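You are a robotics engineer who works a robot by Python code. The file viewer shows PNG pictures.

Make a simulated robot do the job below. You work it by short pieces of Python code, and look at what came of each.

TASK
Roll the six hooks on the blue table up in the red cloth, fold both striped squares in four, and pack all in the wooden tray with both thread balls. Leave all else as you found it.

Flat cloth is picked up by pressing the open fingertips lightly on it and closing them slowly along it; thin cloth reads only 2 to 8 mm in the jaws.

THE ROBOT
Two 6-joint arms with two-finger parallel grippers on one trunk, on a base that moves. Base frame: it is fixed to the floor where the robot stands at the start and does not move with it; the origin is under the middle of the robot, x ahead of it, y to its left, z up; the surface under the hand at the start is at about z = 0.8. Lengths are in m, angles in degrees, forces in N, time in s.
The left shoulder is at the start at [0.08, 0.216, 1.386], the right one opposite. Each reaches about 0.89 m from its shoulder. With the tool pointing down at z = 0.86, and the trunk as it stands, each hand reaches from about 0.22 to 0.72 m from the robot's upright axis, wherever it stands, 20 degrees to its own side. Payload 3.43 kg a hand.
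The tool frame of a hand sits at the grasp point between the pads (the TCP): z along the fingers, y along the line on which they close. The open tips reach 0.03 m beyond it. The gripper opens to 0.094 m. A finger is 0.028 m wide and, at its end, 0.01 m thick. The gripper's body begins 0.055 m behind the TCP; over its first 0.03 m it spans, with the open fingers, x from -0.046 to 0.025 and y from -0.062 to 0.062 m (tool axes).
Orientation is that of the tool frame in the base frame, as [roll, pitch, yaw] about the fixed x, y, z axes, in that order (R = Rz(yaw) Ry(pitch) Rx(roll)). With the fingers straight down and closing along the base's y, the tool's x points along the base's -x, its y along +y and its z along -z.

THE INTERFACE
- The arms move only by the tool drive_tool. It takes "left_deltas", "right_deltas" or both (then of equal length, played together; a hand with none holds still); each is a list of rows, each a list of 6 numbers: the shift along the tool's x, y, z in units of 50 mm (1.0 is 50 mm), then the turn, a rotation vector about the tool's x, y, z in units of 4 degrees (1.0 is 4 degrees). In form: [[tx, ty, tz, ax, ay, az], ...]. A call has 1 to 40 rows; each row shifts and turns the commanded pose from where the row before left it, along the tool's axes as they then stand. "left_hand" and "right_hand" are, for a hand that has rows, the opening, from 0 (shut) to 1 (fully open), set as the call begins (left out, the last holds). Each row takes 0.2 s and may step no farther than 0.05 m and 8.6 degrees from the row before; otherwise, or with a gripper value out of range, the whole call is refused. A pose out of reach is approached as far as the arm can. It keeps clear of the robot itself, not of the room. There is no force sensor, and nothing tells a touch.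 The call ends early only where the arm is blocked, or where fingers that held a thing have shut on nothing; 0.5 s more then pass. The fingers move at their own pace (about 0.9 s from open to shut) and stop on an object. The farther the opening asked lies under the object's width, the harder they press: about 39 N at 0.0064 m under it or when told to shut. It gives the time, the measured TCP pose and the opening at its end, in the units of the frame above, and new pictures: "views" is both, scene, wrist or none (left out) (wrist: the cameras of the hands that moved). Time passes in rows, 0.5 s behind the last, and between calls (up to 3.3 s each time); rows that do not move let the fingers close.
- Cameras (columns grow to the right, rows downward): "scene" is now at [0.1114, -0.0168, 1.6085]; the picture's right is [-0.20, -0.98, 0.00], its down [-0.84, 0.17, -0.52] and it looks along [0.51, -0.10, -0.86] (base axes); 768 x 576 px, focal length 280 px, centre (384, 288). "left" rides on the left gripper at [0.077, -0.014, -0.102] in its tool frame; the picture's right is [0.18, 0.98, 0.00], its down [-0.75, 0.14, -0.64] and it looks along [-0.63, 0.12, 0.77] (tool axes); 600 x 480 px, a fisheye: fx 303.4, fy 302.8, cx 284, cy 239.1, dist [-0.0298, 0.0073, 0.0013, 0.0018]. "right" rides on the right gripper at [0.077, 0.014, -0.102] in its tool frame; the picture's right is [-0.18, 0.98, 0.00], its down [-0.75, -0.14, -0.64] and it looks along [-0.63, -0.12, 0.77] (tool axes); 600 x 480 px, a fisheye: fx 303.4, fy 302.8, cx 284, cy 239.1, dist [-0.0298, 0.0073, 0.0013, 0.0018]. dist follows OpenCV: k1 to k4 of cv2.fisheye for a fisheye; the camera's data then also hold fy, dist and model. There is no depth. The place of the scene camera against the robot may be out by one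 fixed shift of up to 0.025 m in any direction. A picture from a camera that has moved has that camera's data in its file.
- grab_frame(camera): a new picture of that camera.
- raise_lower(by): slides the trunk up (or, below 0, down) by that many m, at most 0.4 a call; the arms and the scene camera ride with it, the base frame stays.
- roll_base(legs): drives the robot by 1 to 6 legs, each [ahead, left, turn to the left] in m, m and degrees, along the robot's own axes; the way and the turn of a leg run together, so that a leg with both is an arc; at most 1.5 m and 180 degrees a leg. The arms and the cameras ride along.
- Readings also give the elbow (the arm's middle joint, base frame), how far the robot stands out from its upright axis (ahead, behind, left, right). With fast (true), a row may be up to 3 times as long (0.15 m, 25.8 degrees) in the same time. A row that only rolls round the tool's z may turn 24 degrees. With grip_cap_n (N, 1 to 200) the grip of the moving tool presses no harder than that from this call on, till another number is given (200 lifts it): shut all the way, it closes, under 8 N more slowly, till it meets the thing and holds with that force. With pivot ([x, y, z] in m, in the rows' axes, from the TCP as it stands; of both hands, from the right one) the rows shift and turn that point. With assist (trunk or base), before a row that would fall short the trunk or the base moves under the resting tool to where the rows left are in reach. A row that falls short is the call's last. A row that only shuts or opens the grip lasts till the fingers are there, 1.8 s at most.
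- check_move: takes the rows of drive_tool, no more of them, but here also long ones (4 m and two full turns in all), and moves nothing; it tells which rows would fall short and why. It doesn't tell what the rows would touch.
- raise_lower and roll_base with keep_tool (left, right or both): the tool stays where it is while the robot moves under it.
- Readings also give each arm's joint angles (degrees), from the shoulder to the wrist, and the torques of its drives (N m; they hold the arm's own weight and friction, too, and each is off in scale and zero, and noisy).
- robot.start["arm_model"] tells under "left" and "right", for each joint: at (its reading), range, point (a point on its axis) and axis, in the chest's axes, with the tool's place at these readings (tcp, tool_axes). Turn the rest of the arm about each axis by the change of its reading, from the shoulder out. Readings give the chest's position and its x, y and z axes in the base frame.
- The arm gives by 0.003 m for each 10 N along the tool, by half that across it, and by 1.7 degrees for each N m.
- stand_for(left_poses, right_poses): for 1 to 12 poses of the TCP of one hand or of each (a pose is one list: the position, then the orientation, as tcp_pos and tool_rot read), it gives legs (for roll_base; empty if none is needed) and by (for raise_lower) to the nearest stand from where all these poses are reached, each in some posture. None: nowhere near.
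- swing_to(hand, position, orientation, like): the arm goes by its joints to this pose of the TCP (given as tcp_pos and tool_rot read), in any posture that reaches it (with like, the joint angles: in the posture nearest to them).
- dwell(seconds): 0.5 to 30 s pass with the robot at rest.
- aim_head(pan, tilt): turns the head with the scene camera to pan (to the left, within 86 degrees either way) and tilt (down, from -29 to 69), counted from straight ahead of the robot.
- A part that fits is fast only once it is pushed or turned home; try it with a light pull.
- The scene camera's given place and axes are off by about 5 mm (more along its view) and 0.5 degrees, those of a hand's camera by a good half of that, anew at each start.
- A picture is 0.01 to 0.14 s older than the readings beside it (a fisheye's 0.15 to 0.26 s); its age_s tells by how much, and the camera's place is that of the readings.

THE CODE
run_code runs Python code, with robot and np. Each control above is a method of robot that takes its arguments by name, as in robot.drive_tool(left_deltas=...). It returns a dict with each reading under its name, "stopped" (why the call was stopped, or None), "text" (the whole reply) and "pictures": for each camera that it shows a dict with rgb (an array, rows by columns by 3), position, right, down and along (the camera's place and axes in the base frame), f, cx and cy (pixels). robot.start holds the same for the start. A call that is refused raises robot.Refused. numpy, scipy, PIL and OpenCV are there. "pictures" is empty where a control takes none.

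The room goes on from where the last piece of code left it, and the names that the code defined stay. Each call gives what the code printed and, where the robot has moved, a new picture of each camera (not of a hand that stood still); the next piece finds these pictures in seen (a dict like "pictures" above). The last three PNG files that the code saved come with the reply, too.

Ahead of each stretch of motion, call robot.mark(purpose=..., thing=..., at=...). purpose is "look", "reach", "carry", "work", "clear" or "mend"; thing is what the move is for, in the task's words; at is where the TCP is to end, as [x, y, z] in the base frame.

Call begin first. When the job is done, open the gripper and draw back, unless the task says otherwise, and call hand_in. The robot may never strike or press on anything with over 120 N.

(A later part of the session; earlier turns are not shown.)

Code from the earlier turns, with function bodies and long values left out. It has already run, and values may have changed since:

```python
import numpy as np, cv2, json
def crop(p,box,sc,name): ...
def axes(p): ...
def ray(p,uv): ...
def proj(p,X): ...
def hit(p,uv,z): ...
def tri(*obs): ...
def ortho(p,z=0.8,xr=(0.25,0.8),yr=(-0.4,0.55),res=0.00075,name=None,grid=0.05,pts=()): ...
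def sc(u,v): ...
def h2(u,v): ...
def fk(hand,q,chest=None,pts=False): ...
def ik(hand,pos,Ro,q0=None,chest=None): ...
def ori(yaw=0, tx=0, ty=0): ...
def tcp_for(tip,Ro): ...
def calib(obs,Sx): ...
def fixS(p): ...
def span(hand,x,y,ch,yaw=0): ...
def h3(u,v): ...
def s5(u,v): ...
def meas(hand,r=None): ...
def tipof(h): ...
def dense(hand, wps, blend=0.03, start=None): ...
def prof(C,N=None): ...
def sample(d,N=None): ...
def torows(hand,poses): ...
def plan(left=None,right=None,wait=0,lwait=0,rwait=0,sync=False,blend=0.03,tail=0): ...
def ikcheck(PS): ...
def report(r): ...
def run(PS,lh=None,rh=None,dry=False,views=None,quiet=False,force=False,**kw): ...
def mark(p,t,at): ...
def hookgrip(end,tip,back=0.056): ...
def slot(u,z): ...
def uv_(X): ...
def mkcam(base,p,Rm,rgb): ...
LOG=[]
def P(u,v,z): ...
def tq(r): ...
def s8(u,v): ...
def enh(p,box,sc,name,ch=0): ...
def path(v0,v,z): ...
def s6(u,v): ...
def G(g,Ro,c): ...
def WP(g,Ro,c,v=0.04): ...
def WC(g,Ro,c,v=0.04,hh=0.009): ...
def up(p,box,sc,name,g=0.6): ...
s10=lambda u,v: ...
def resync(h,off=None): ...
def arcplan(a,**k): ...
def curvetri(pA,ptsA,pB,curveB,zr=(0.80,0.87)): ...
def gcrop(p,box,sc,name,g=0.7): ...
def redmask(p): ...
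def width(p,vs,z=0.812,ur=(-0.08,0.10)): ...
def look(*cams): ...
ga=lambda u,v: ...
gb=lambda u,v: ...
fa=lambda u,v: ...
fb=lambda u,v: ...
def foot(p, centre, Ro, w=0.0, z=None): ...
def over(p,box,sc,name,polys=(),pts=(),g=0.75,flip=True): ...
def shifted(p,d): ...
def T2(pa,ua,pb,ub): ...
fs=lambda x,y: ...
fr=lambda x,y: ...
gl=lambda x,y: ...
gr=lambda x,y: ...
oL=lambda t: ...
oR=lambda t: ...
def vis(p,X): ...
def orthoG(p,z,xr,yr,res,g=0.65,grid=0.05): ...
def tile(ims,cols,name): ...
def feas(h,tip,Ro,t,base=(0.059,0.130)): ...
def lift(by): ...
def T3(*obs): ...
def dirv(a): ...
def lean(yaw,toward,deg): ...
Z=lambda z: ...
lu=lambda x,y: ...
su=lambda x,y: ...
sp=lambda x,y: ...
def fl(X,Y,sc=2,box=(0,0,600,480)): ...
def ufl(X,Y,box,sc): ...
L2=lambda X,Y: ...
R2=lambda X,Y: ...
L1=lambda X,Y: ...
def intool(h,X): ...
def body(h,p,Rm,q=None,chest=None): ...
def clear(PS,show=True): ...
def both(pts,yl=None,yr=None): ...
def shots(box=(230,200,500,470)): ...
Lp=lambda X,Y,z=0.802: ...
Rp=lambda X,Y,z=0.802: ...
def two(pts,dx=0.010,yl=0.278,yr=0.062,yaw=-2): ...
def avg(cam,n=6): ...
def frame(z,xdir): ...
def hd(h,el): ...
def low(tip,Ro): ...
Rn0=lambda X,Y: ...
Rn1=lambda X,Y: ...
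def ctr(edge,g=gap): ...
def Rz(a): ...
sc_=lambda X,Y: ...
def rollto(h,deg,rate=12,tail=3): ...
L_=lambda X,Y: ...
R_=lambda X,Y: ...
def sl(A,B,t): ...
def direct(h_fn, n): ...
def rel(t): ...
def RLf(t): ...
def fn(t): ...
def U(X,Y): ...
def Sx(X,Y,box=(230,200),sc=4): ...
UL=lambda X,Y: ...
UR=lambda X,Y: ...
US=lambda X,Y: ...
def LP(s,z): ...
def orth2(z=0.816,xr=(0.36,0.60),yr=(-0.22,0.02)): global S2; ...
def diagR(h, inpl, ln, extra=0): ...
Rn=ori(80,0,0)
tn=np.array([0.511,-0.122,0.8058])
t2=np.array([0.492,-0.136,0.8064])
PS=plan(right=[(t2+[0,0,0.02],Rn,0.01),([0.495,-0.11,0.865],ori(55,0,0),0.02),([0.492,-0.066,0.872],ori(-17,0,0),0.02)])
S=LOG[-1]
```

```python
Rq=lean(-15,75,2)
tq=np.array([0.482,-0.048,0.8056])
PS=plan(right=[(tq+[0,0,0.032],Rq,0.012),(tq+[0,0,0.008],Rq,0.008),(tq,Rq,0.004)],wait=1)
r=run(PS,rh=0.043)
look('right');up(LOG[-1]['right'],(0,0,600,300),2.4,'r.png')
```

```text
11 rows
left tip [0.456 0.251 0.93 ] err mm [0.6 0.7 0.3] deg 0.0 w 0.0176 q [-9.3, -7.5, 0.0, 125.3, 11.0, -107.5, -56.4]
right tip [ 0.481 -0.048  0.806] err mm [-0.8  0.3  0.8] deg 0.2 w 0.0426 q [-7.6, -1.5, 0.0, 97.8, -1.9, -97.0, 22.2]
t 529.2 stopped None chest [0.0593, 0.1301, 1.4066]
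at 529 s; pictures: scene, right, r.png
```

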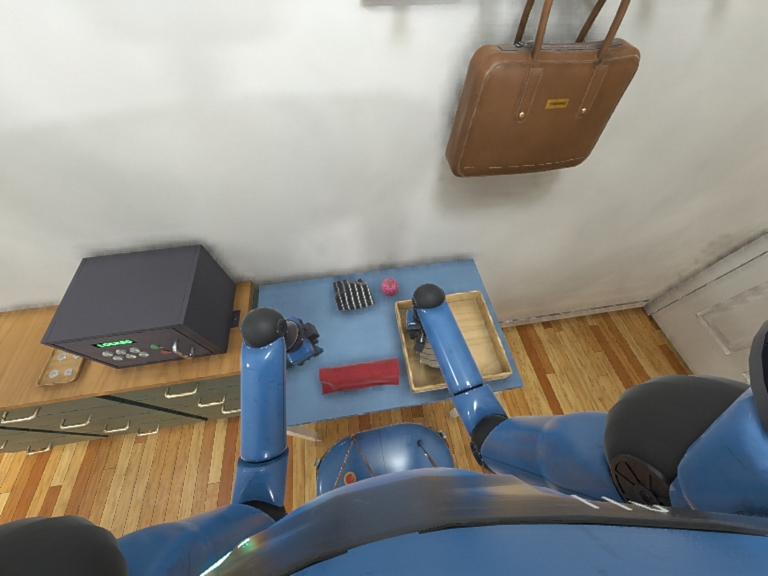

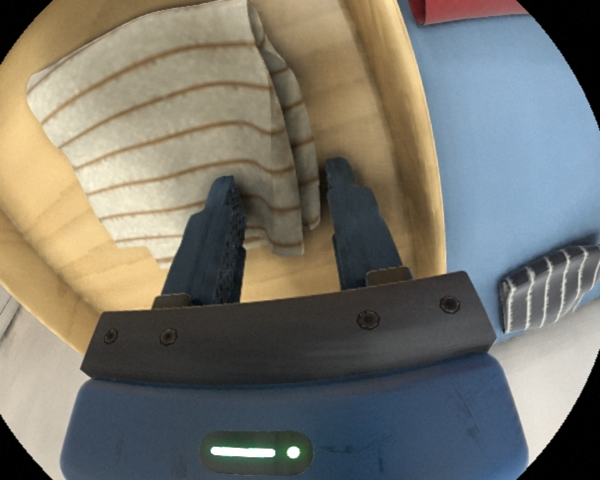

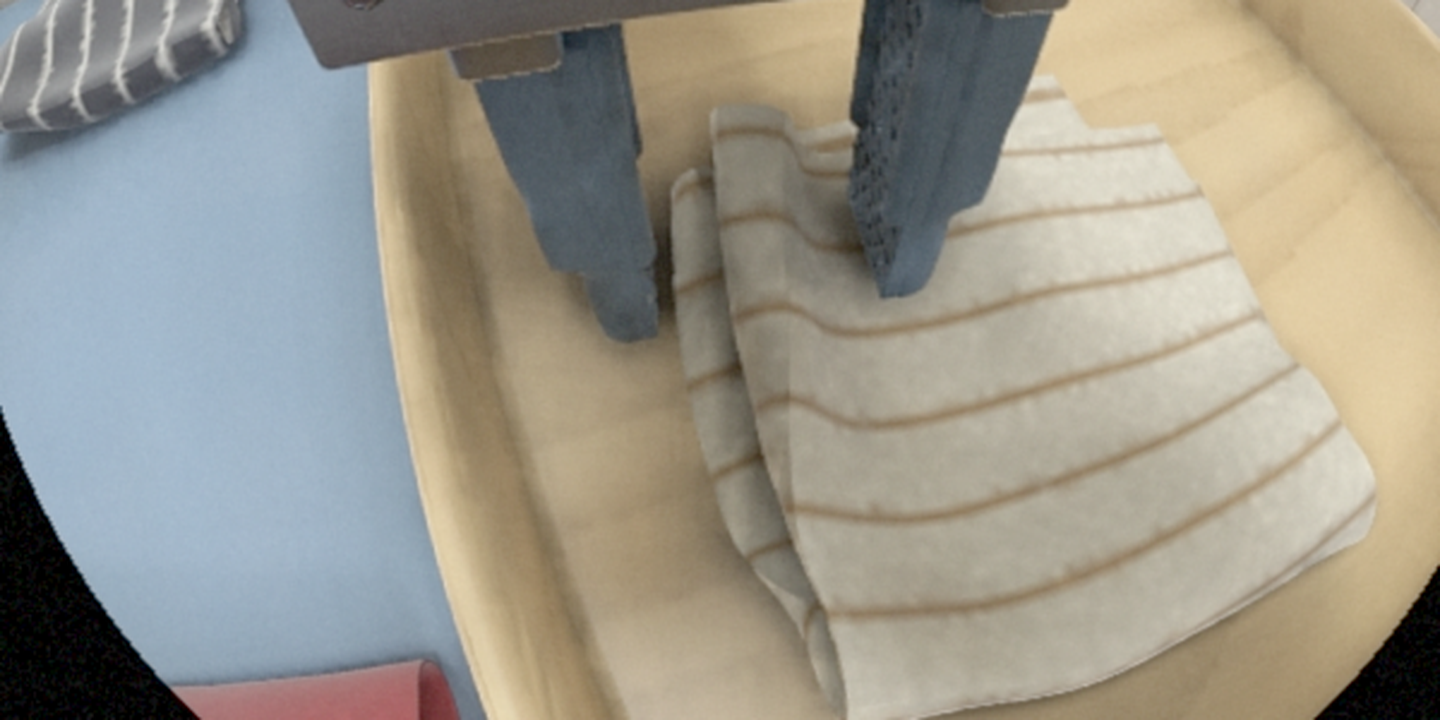

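```python
r=run(plan(right=[],wait=1),rh=0,grip_cap_n=15)
look('right');up(LOG[-1]['right'],(0,0,600,300),2.4,'r.png')
```

```text
1 rows
left tip [0.455 0.251 0.93 ] err mm [0.4 0.8 0.3] deg 0.0 w 0.0176 q [-9.3, -7.5, 0.0, 125.3, 11.0, -107.5, -56.4]
right tip [ 0.481 -0.048  0.807] err mm [-0.9  0.2  1.4] deg 0.4 w 0.0118 q [-7.6, -1.6, 0.0, 98.0, -1.9, -97.0, 22.0]
t 531.7 stopped None chest [0.059, 0.1302, 1.4065]
at 532 s; pictures: scene, right, r.png
```

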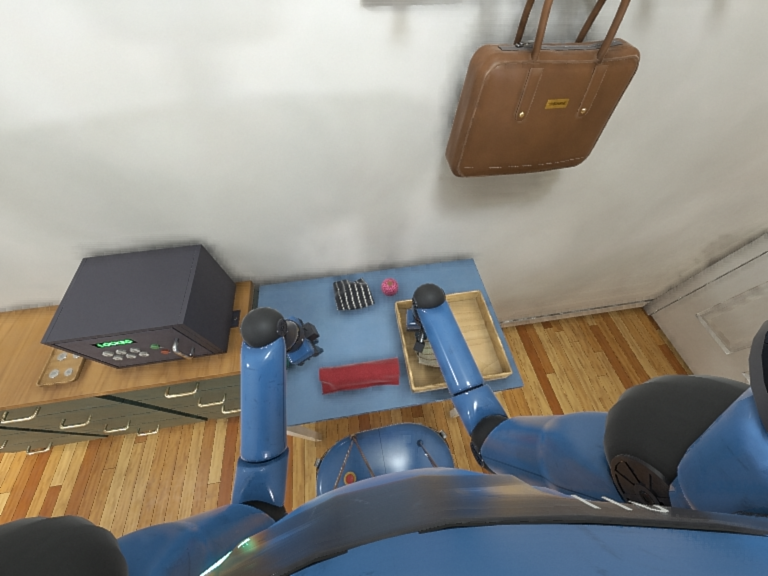

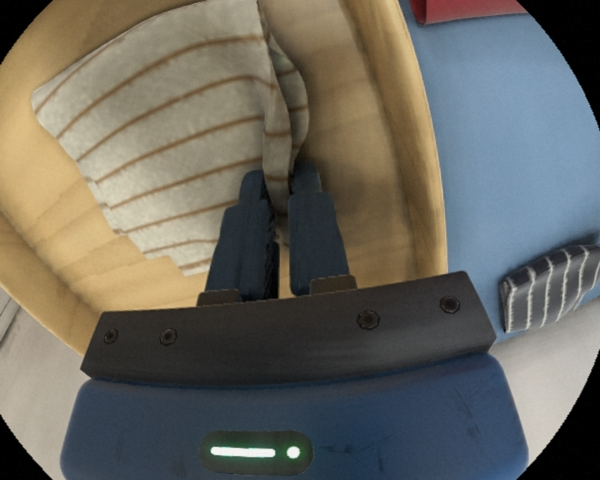

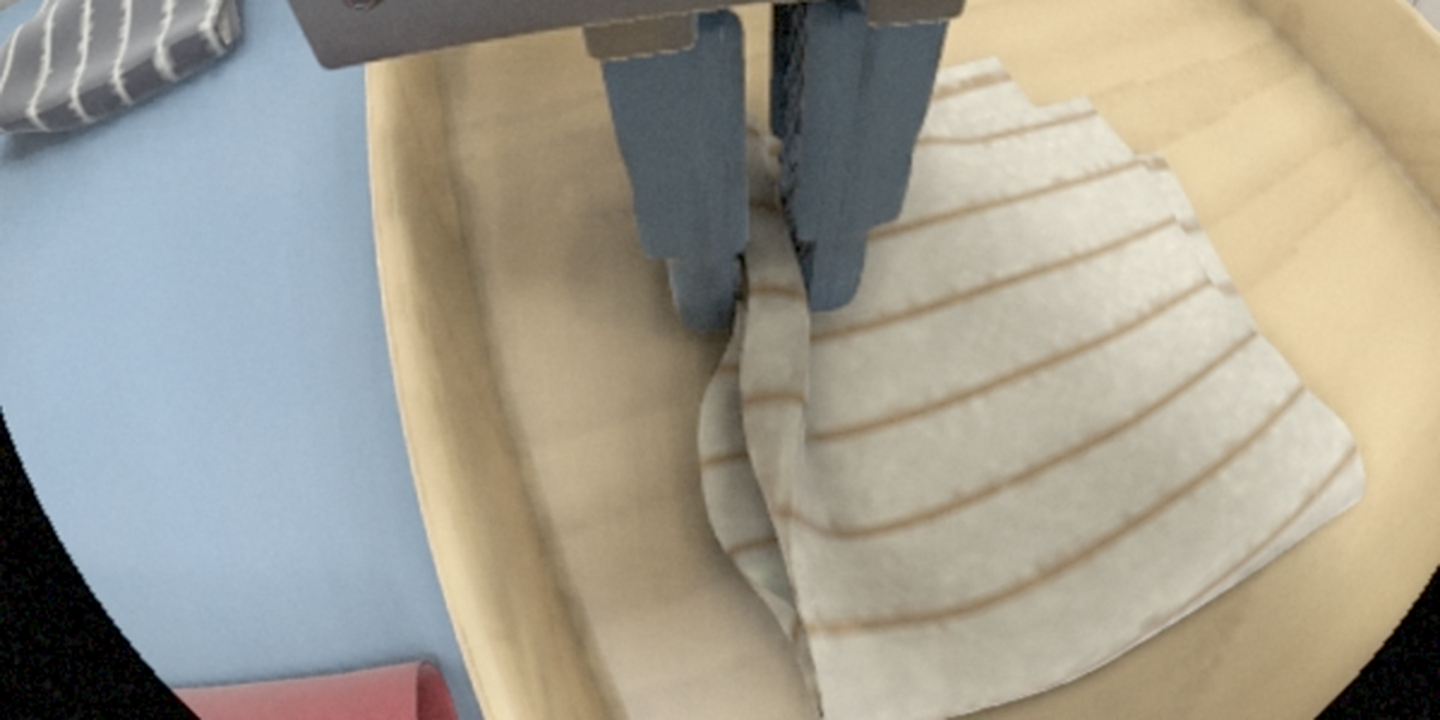

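```python
RH=lean(90,-90,42)
wp=[([0.476,-0.055,0.86],lean(-15,165,4),0.014),([0.475,-0.055,0.95],lean(0,180,18),0.02),([0.485,-0.04,1.0],lean(45,225,32),0.022),([0.49,-0.02,1.015],RH,0.022)]
PS=plan(right=wp); print(clear(PS,False)); run(PS,dry=True)
mark('mend','beige striped square, layers out of line',wp[-1][0])
r=run(PS)
```

```text
(8, np.float64(0.196), 'body', 'body', np.float64(0.305))
IK short right 19 [ 0.485 -0.044  1.034] 10.4 [  15.    1.    0.  122.   46. -115.  -70.]
IK short right 20 [ 0.488 -0.041  1.036] 20.9 [  15.    2.    0.  120.   49. -115.  -75.]
IK short right 21 [ 0.49  -0.04   1.037] 26.3 [  15.    2.    0.  118.   50. -115.  -78.]
22 rows right hand would fall short: row 20, 21, 22 (row 20: joint 5 at its end (1 is at the shoulder); short by 0.004 m and 8.0 degrees; the last pose is in reach with the trunk moved by 0.1 m; with assist the robot looks for a place from which the rows are in reach)
IK short right 19 [ 0.485 -0.044  1.034] 10.4 [  15.    1.    0.  122.   46. -115.  -70.]
IK short right 20 [ 0.488 -0.041  1.036] 20.9 [  15.    2.    0.  120.   49. -115.  -75.]
IK short right 21 [ 0.49  -0.04   1.037] 26.3 [  15.    2.    0.  118.   50. -115.  -78.]
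Traceback (most recent call last):
  File "code288", line 5, in <module>
    r=run(PS)
  File "code9", line 72, in run
    if not ok and not force: raise RuntimeError('ik')
                             ^^^^^^^^^^^^^^^^^^^^^^^^
RuntimeError: ik
at 532 s; pictures: scene
```

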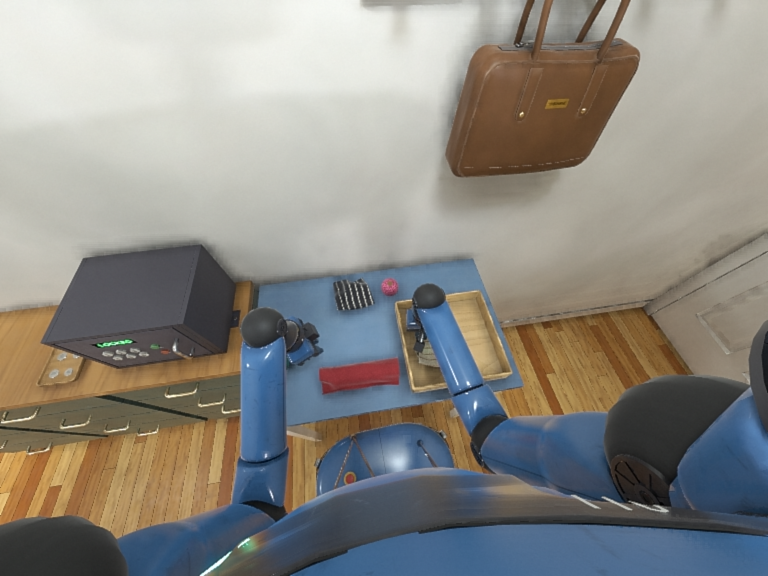

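```python
look('scene','left','right');S=LOG[-1]
up(S['right'],(0,0,600,300),2.4,'r.png');crop(S['scene'],(370,270,470,370),10,'s.png');up(S['left'],(0,0,600,300),2.4,'l.png')
```

```text
at 532 s; pictures: r.png, s.png, l.png
```

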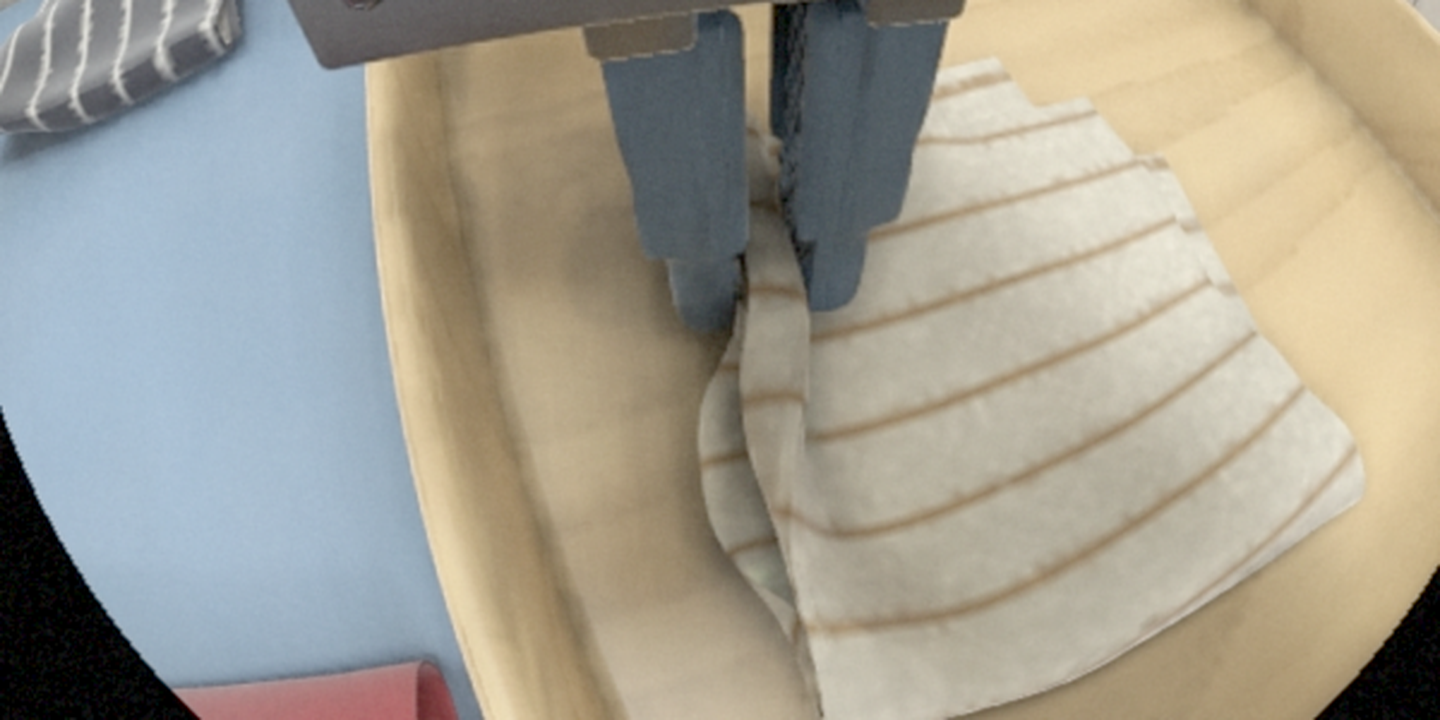

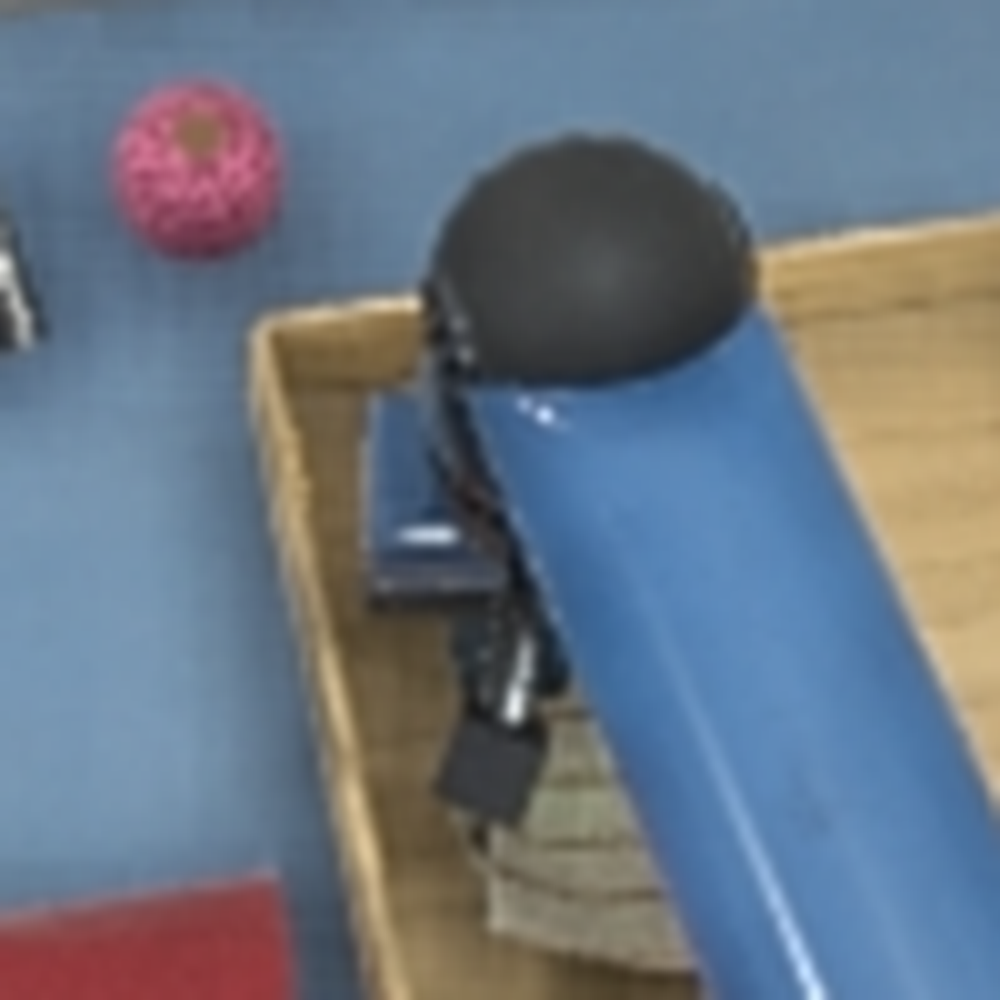

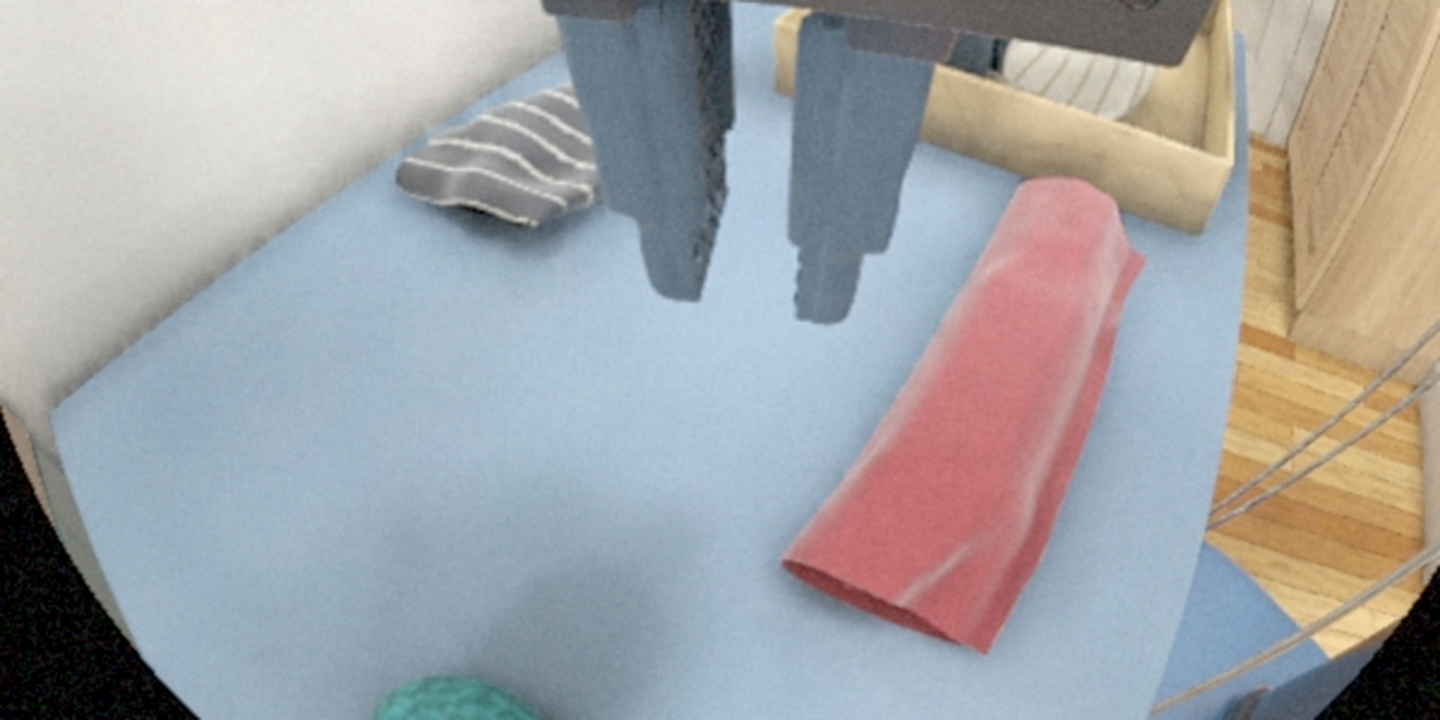

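```python
for t in (0.02,0.07,0.12):
  for yaw in (90,80):
    for y in (-0.02,0.05):
        RH=lean(yaw,yaw-180,42); tipR=np.array([0.49,y,1.005])
        u=np.array([np.cos(np.radians(yaw)),np.sin(np.radians(yaw)),0])
        tl=tipR+u*0.045+[0,0,-0.07]
        RLc=lean(yaw-180,yaw,42)
        a=feas('right',tipR,RH,t);b=feas('left',tl,RLc,t);b2=feas('left',tl-RLc[:,2]*0.08,RLc,t)
        c=feas('left',np.array([0.41,-0.07,0.82]),ori(-90,-35,0),t);d=feas('left',np.array([0.54,-0.07,0.93]),ori(-90,-15,0),t)
        print(t,yaw,y,np.round(a[0]),round(a[1],1),'| L',round(b[0][5]),round(b[1],1),round(b2[0][5]),round(b2[1],1),'| lay',np.round(c[0]),round(c[1],1),round(d[1],1))
```

```text
0.02 90 -0.02 [  15.    2.    0.  117.   49. -115.  -79.] 22.6 | L -87 0.0 -100 0.0 | lay [-72.  14.   0.  74. -34. -78. -14.] 0.0 0.0
0.02 90 0.05 [   4.    4.    0.  117.   47. -115.  -70.] 0.0 | L -94 0.0 -107 0.0 | lay [-72.  14.   0.  74. -34. -78. -14.] 0.0 0.0
0.02 80 -0.02 [  15.    1.    0.  120.   48. -115.  -71.] 4.1 | L -93 0.0 -106 0.0 | lay [-72.  14.   0.  74. -34. -78. -14.] 0.0 0.0
0.02 80 0.05 [   3.   -0.    0.  122.   45. -109.  -63.] 0.0 | L -100 0.0 -112 0.0 | lay [-72.  14.   0.  74. -34. -78. -14.] 0.0 0.0
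0.07 90 -0.02 [  15.    2.    0.  109.   46. -115.  -85.] 2.2 | L -80 0.0 -94 0.0 | lay [-72.  16.   0.  61. -36. -69.  -8.] 0.0 0.0
0.07 90 0.05 [   4.    1.    0.  111.   45. -109.  -77.] 0.0 | L -87 0.0 -101 0.0 | lay [-72.  16.   0.  61. -36. -69.  -8.] 0.0 0.0
0.07 80 -0.02 [  15.   -1.    0.  114.   45. -110.  -78.] 0.0 | L -87 0.0 -99 0.0 | lay [-72.  16.   0.  61. -36. -69.  -8.] 0.0 0.0
0.07 80 0.05 [   3.   -3.    0.  116.   43. -102.  -70.] 0.0 | L -93 0.0 -106 0.0 | lay [-72.  16.   0.  61. -36. -69.  -8.] 0.0 0.0
0.12 90 -0.02 [  15.    1.    0.  102.   43. -109.  -92.] 0.0 | L -73 0.0 -87 0.0 | lay [-72.  21.   0.  43. -39. -59.   1.] 0.0 0.0
0.12 90 0.05 [   4.   -0.    0.  104.   43. -102.  -84.] 0.0 | L -80 0.0 -94 0.0 | lay [-72.  21.   0.  43. -39. -59.   1.] 0.0 0.0
0.12 80 -0.02 [  15.   -3.    0.  106.   43. -103.  -85.] 0.0 | L -80 0.0 -93 0.0 | lay [-72.  21.   0.  43. -39. -59.   1.] 0.0 0.0
0.12 80 0.05 [  3.  -5.   0. 108.  42. -96. -76.] 0.0 | L -87 0.0 -100 0.0 | lay [-72.  21.   0.  43. -39. -59.   1.] 0.0 0.0
at 532 s; pictures: none, as the robot has not moved
```

```python
RH=lean(82,-98,42); RLc=lean(-98,82,42)
wp=[([0.476,-0.055,0.86],lean(-15,165,4),0.014),([0.475,-0.055,0.955],lean(0,180,18),0.02),([0.485,-0.02,1.005],lean(42,222,32),0.022),([0.49,0.05,1.005],RH,0.022)]
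PS=plan(right=wp,left=[([0.48,0.24,0.985],lean(-85,95,28),0.015),([0.507,0.17,1.005],RLc,0.015)],lwait=10); print(clear(PS,False)); run(PS,dry=True)
mark('mend','beige striped square, layers out of line',wp[-1][0])
r=run(PS,lh=0.08)
```

```text
(20, np.float64(0.099), 'finger', 'finger', np.float64(0.121))
IK short left 13 [0.475 0.252 1.003] 2.5 [  -1.   -0.    0.  123.   29. -115.  -68.]
IK short left 14 [0.482 0.244 1.011] 5.9 [  -0.    1.    0.  121.   34. -115.  -69.]
IK short left 15 [0.489 0.233 1.017] 6.1 [  -0.    3.    0.  119.   37. -115.  -70.]
IK short left 16 [0.495 0.221 1.02 ] 4.5 [  -1.    5.    0.  117.   40. -115.  -71.]
IK short left 17 [0.501 0.209 1.023] 2.5 [  -2.    7.    0.  114.   43. -115.  -71.]
21 rows left hand would fall short: row 15 (row 15: joint 5 at its end (1 is at the shoulder); short by 0.015 m and 5.0 degrees; another posture of the arm reaches the last pose; with assist the robot looks for a place from which the rows are in reach)
IK short left 13 [0.475 0.252 1.003] 2.5 [  -1.   -0.    0.  123.   29. -115.  -68.]
IK short left 14 [0.482 0.244 1.011] 5.9 [  -0.    1.    0.  121.   34. -115.  -69.]
IK short left 15 [0.489 0.233 1.017] 6.1 [  -0.    3.    0.  119.   37. -115.  -70.]
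IK short left 16 [0.495 0.221 1.02 ] 4.5 [  -1.    5.    0.  117.   40. -115.  -71.]
IK short left 17 [0.501 0.209 1.023] 2.5 [  -2.    7.    0.  114.   43. -115.  -71.]
Traceback (most recent call last):
  File "code291", line 5, in <module>
    r=run(PS,lh=0.08)
  File "code9", line 72, in run
    if not ok and not force: raise RuntimeError('ik')
                             ^^^^^^^^^^^^^^^^^^^^^^^^
RuntimeError: ik
at 532 s; pictures: scene
```

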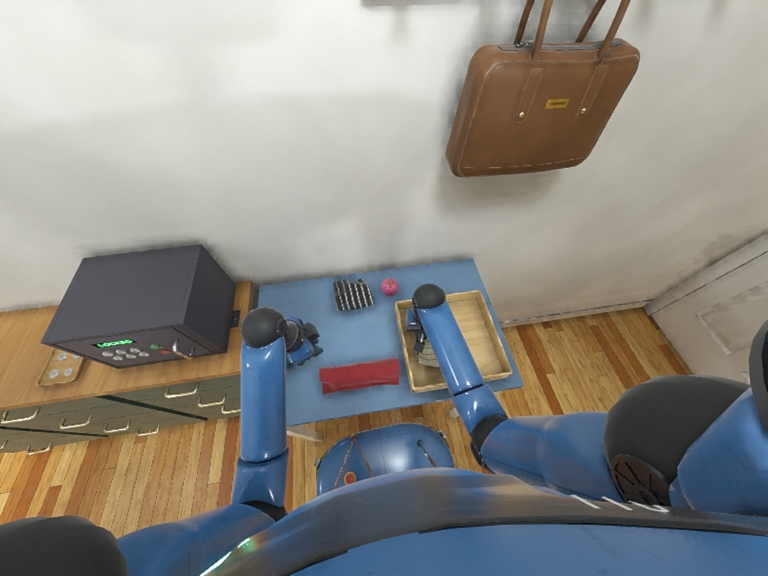

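```python
PS=plan(right=wp,left=[([0.507,0.175,0.99],RLc,0.012)],lwait=10); print(clear(PS,False)); run(PS,dry=True)
r=run(PS,lh=0.08)
```

```text
(20, np.float64(0.104), 'finger', 'finger', np.float64(0.127))
21 rows every row is in reach
21 rows
left tip [0.508 0.175 0.991] err mm [ 1.  -0.2  0.9] deg 0.3 w 0.0801 q [-2.3, 8.6, 0.0, 108.6, 46.3, -113.5, -75.1]
right tip [0.489 0.049 1.005] err mm [-1.1 -0.6  0.1] deg 0.6 w 0.0118 q [3.7, 0.5, 0.0, 121.2, 45.6, -110.8, -64.8]
t 536.4 stopped None chest [0.0595, 0.1301, 1.4065]
at 536 s; pictures: scene, right, left
```

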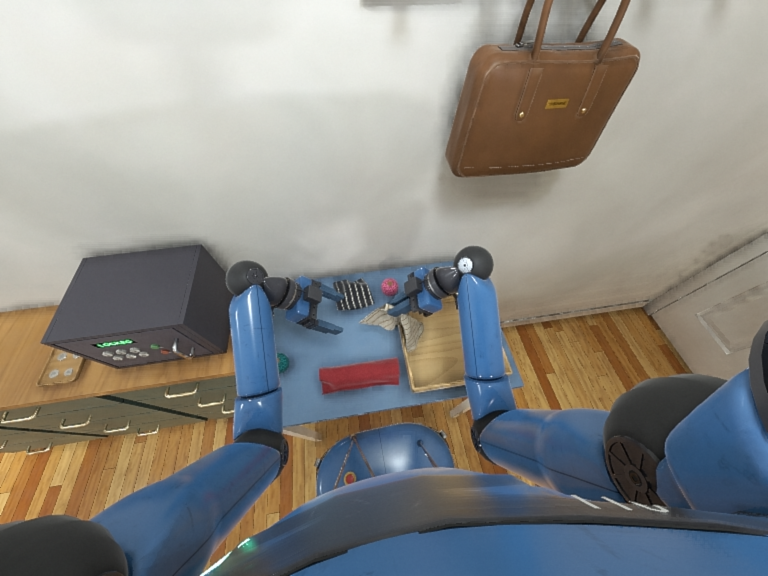

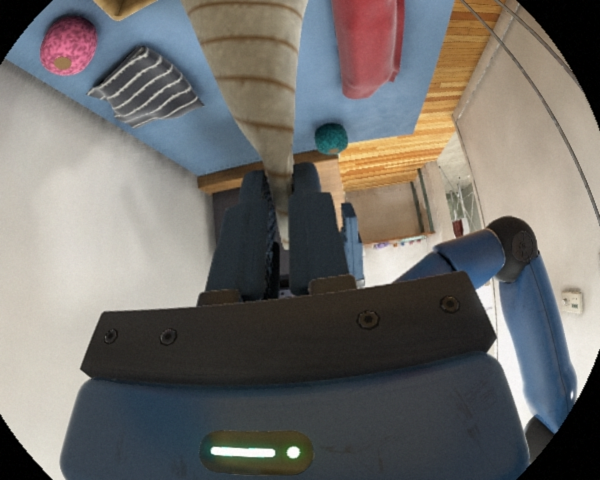

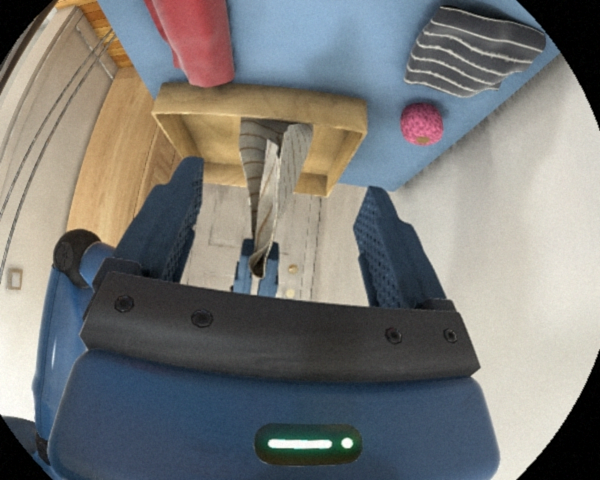

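```python
look('scene','left','right');S=LOG[-1]
up(S['right'],(0,0,600,300),2.4,'r.png');crop(S['scene'],(340,290,440,390),10,'s.png');up(S['left'],(0,0,600,300),2.4,'l.png')
```

```text
at 537 s; pictures: r.png, s.png, l.png
```

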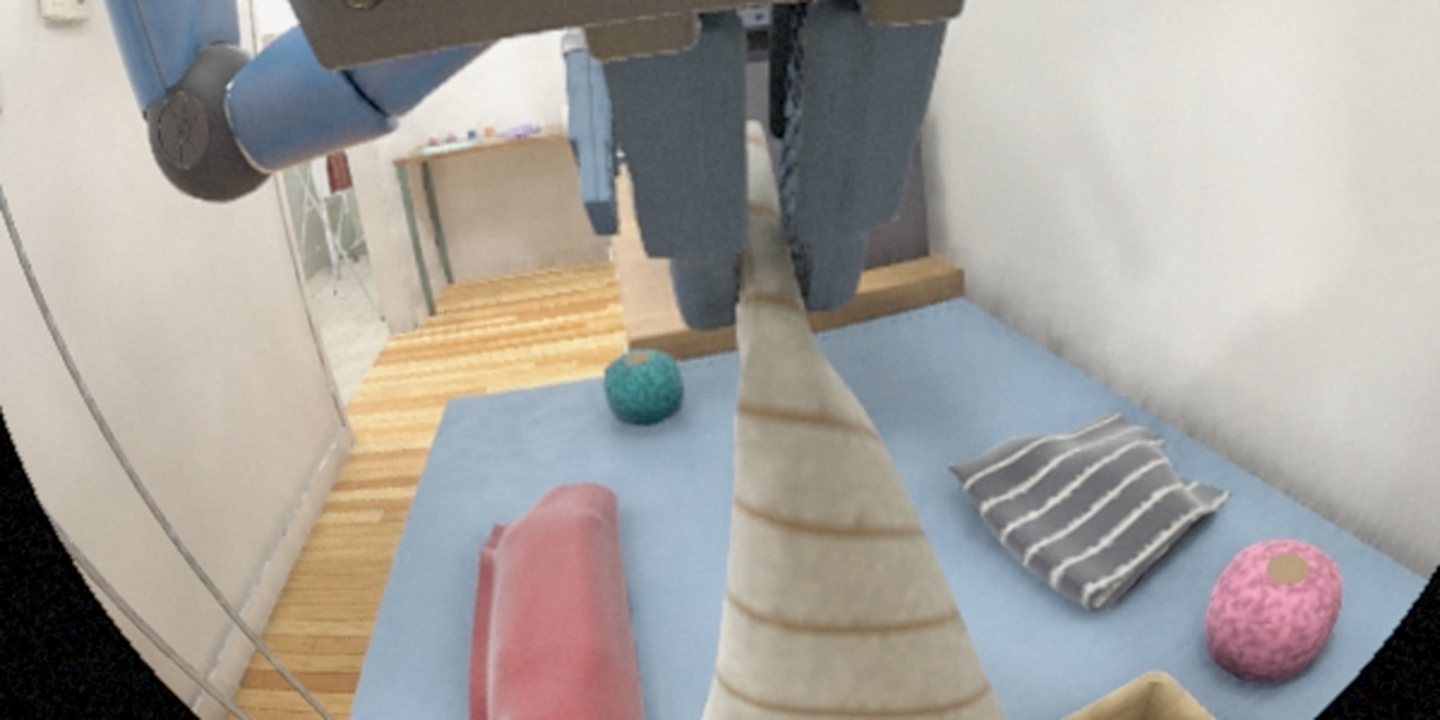

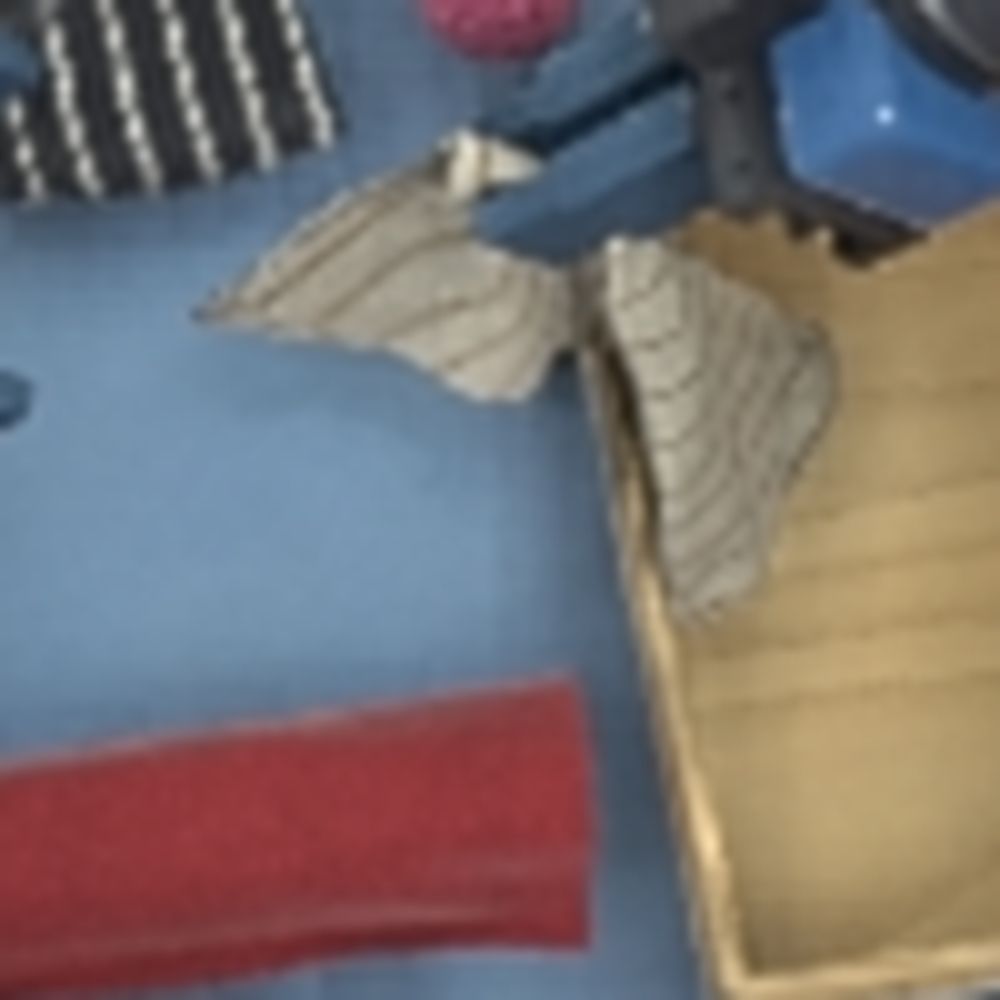

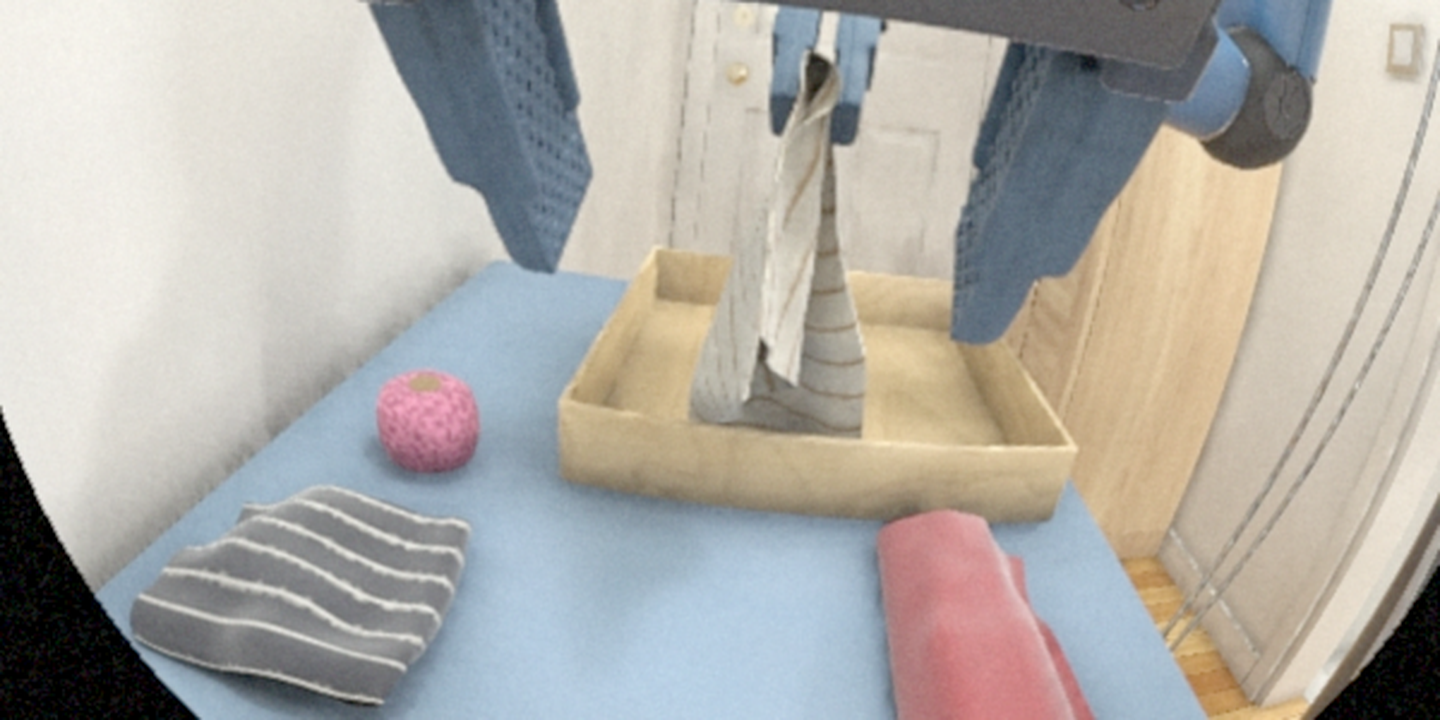

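```python
for ln in (42,50,58):
    print(ln,feas('right',np.array([0.49,0.06,1.105]),lean(82,-98,ln),0.12))
print('corners',T3((fixS(S['scene']),(340+195/10-.5,290+318/10-.5)),(S['left'],U(745,400))),T3((fixS(S['scene']),(340+195/10-.5,290+318/10-.5)),(S['left'],U(795,385))))
mark('mend','beige striped square, second fold came open',[0.49,0.05,1.105])
r=lift(0.10)
```

```text
42 (array([   1.743,    0.464,    0.   ,  121.264,   44.778, -109.206,
        -63.539]), np.float64(2.8727797411247615e-13))
50 (array([   5.703,   -1.307,    0.   ,  118.652,   52.611, -105.555,
        -67.103]), np.float64(1.7857875797325753e-11))
58 (array([   9.073,   -2.688,    0.   ,  115.138,   60.299, -102.544,
        -71.188]), np.float64(1.11630155362571e-12))
corners (array([0.504, 0.132, 0.933]), array([0.1, 0.1])) (array([0.495, 0.133, 0.943]), array([4.8, 4.8]))
left tip [0.508 0.175 1.09 ] err mm [0.8 0.2 0.2] deg 0.3 w 0.0801 q [-2.2, 8.6, 0.0, 108.6, 46.3, -113.4, -75.2]
right tip [0.489 0.05  1.105] err mm [-1.1 -0.4  0. ] deg 0.4 w 0.0118 q [3.6, 0.5, 0.0, 121.2, 45.5, -110.7, -64.7]
t 538.9 stopped None chest [0.0595, 0.1301, 1.5063]
at 539 s; pictures: scene, right, left
```

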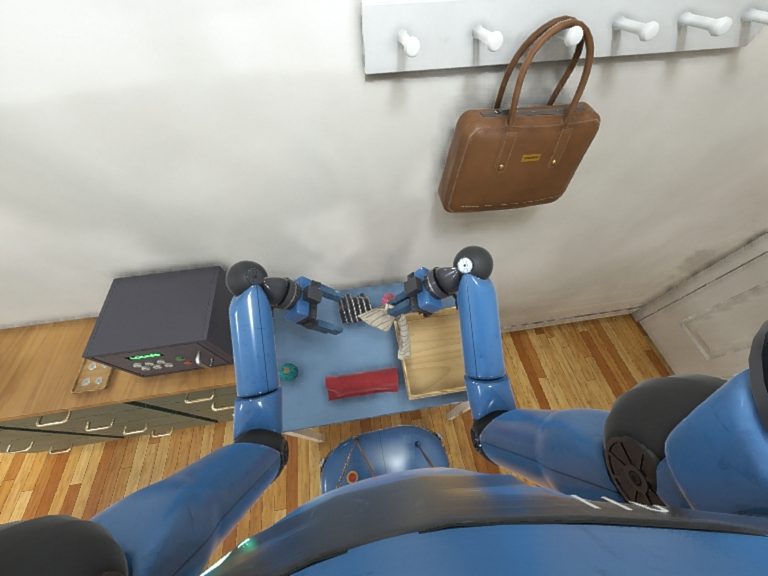

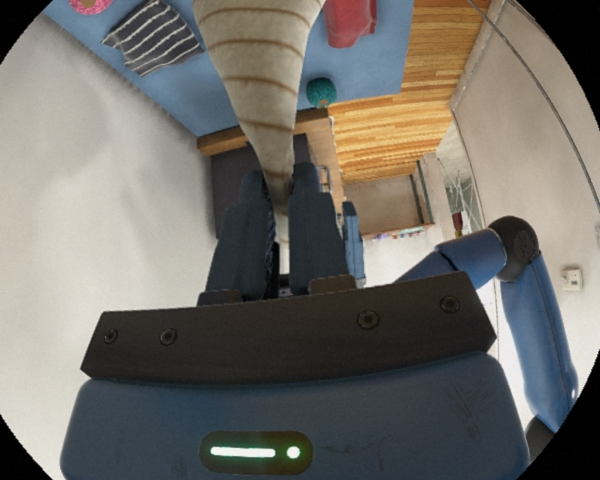

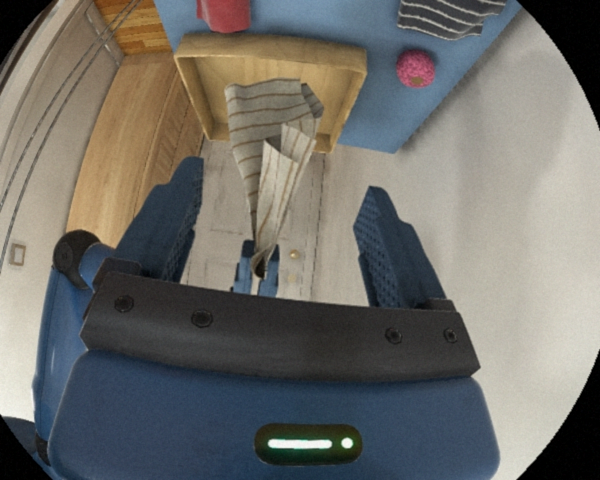

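```python
look('scene','left','right');S=LOG[-1]
up(S['right'],(0,0,600,300),2.4,'r.png');crop(S['scene'],(340,290,440,390),10,'s.png');up(S['left'],(150,0,400,300),3.6,'l.png')
```

```text
at 541 s; pictures: r.png, s.png, l.png
```

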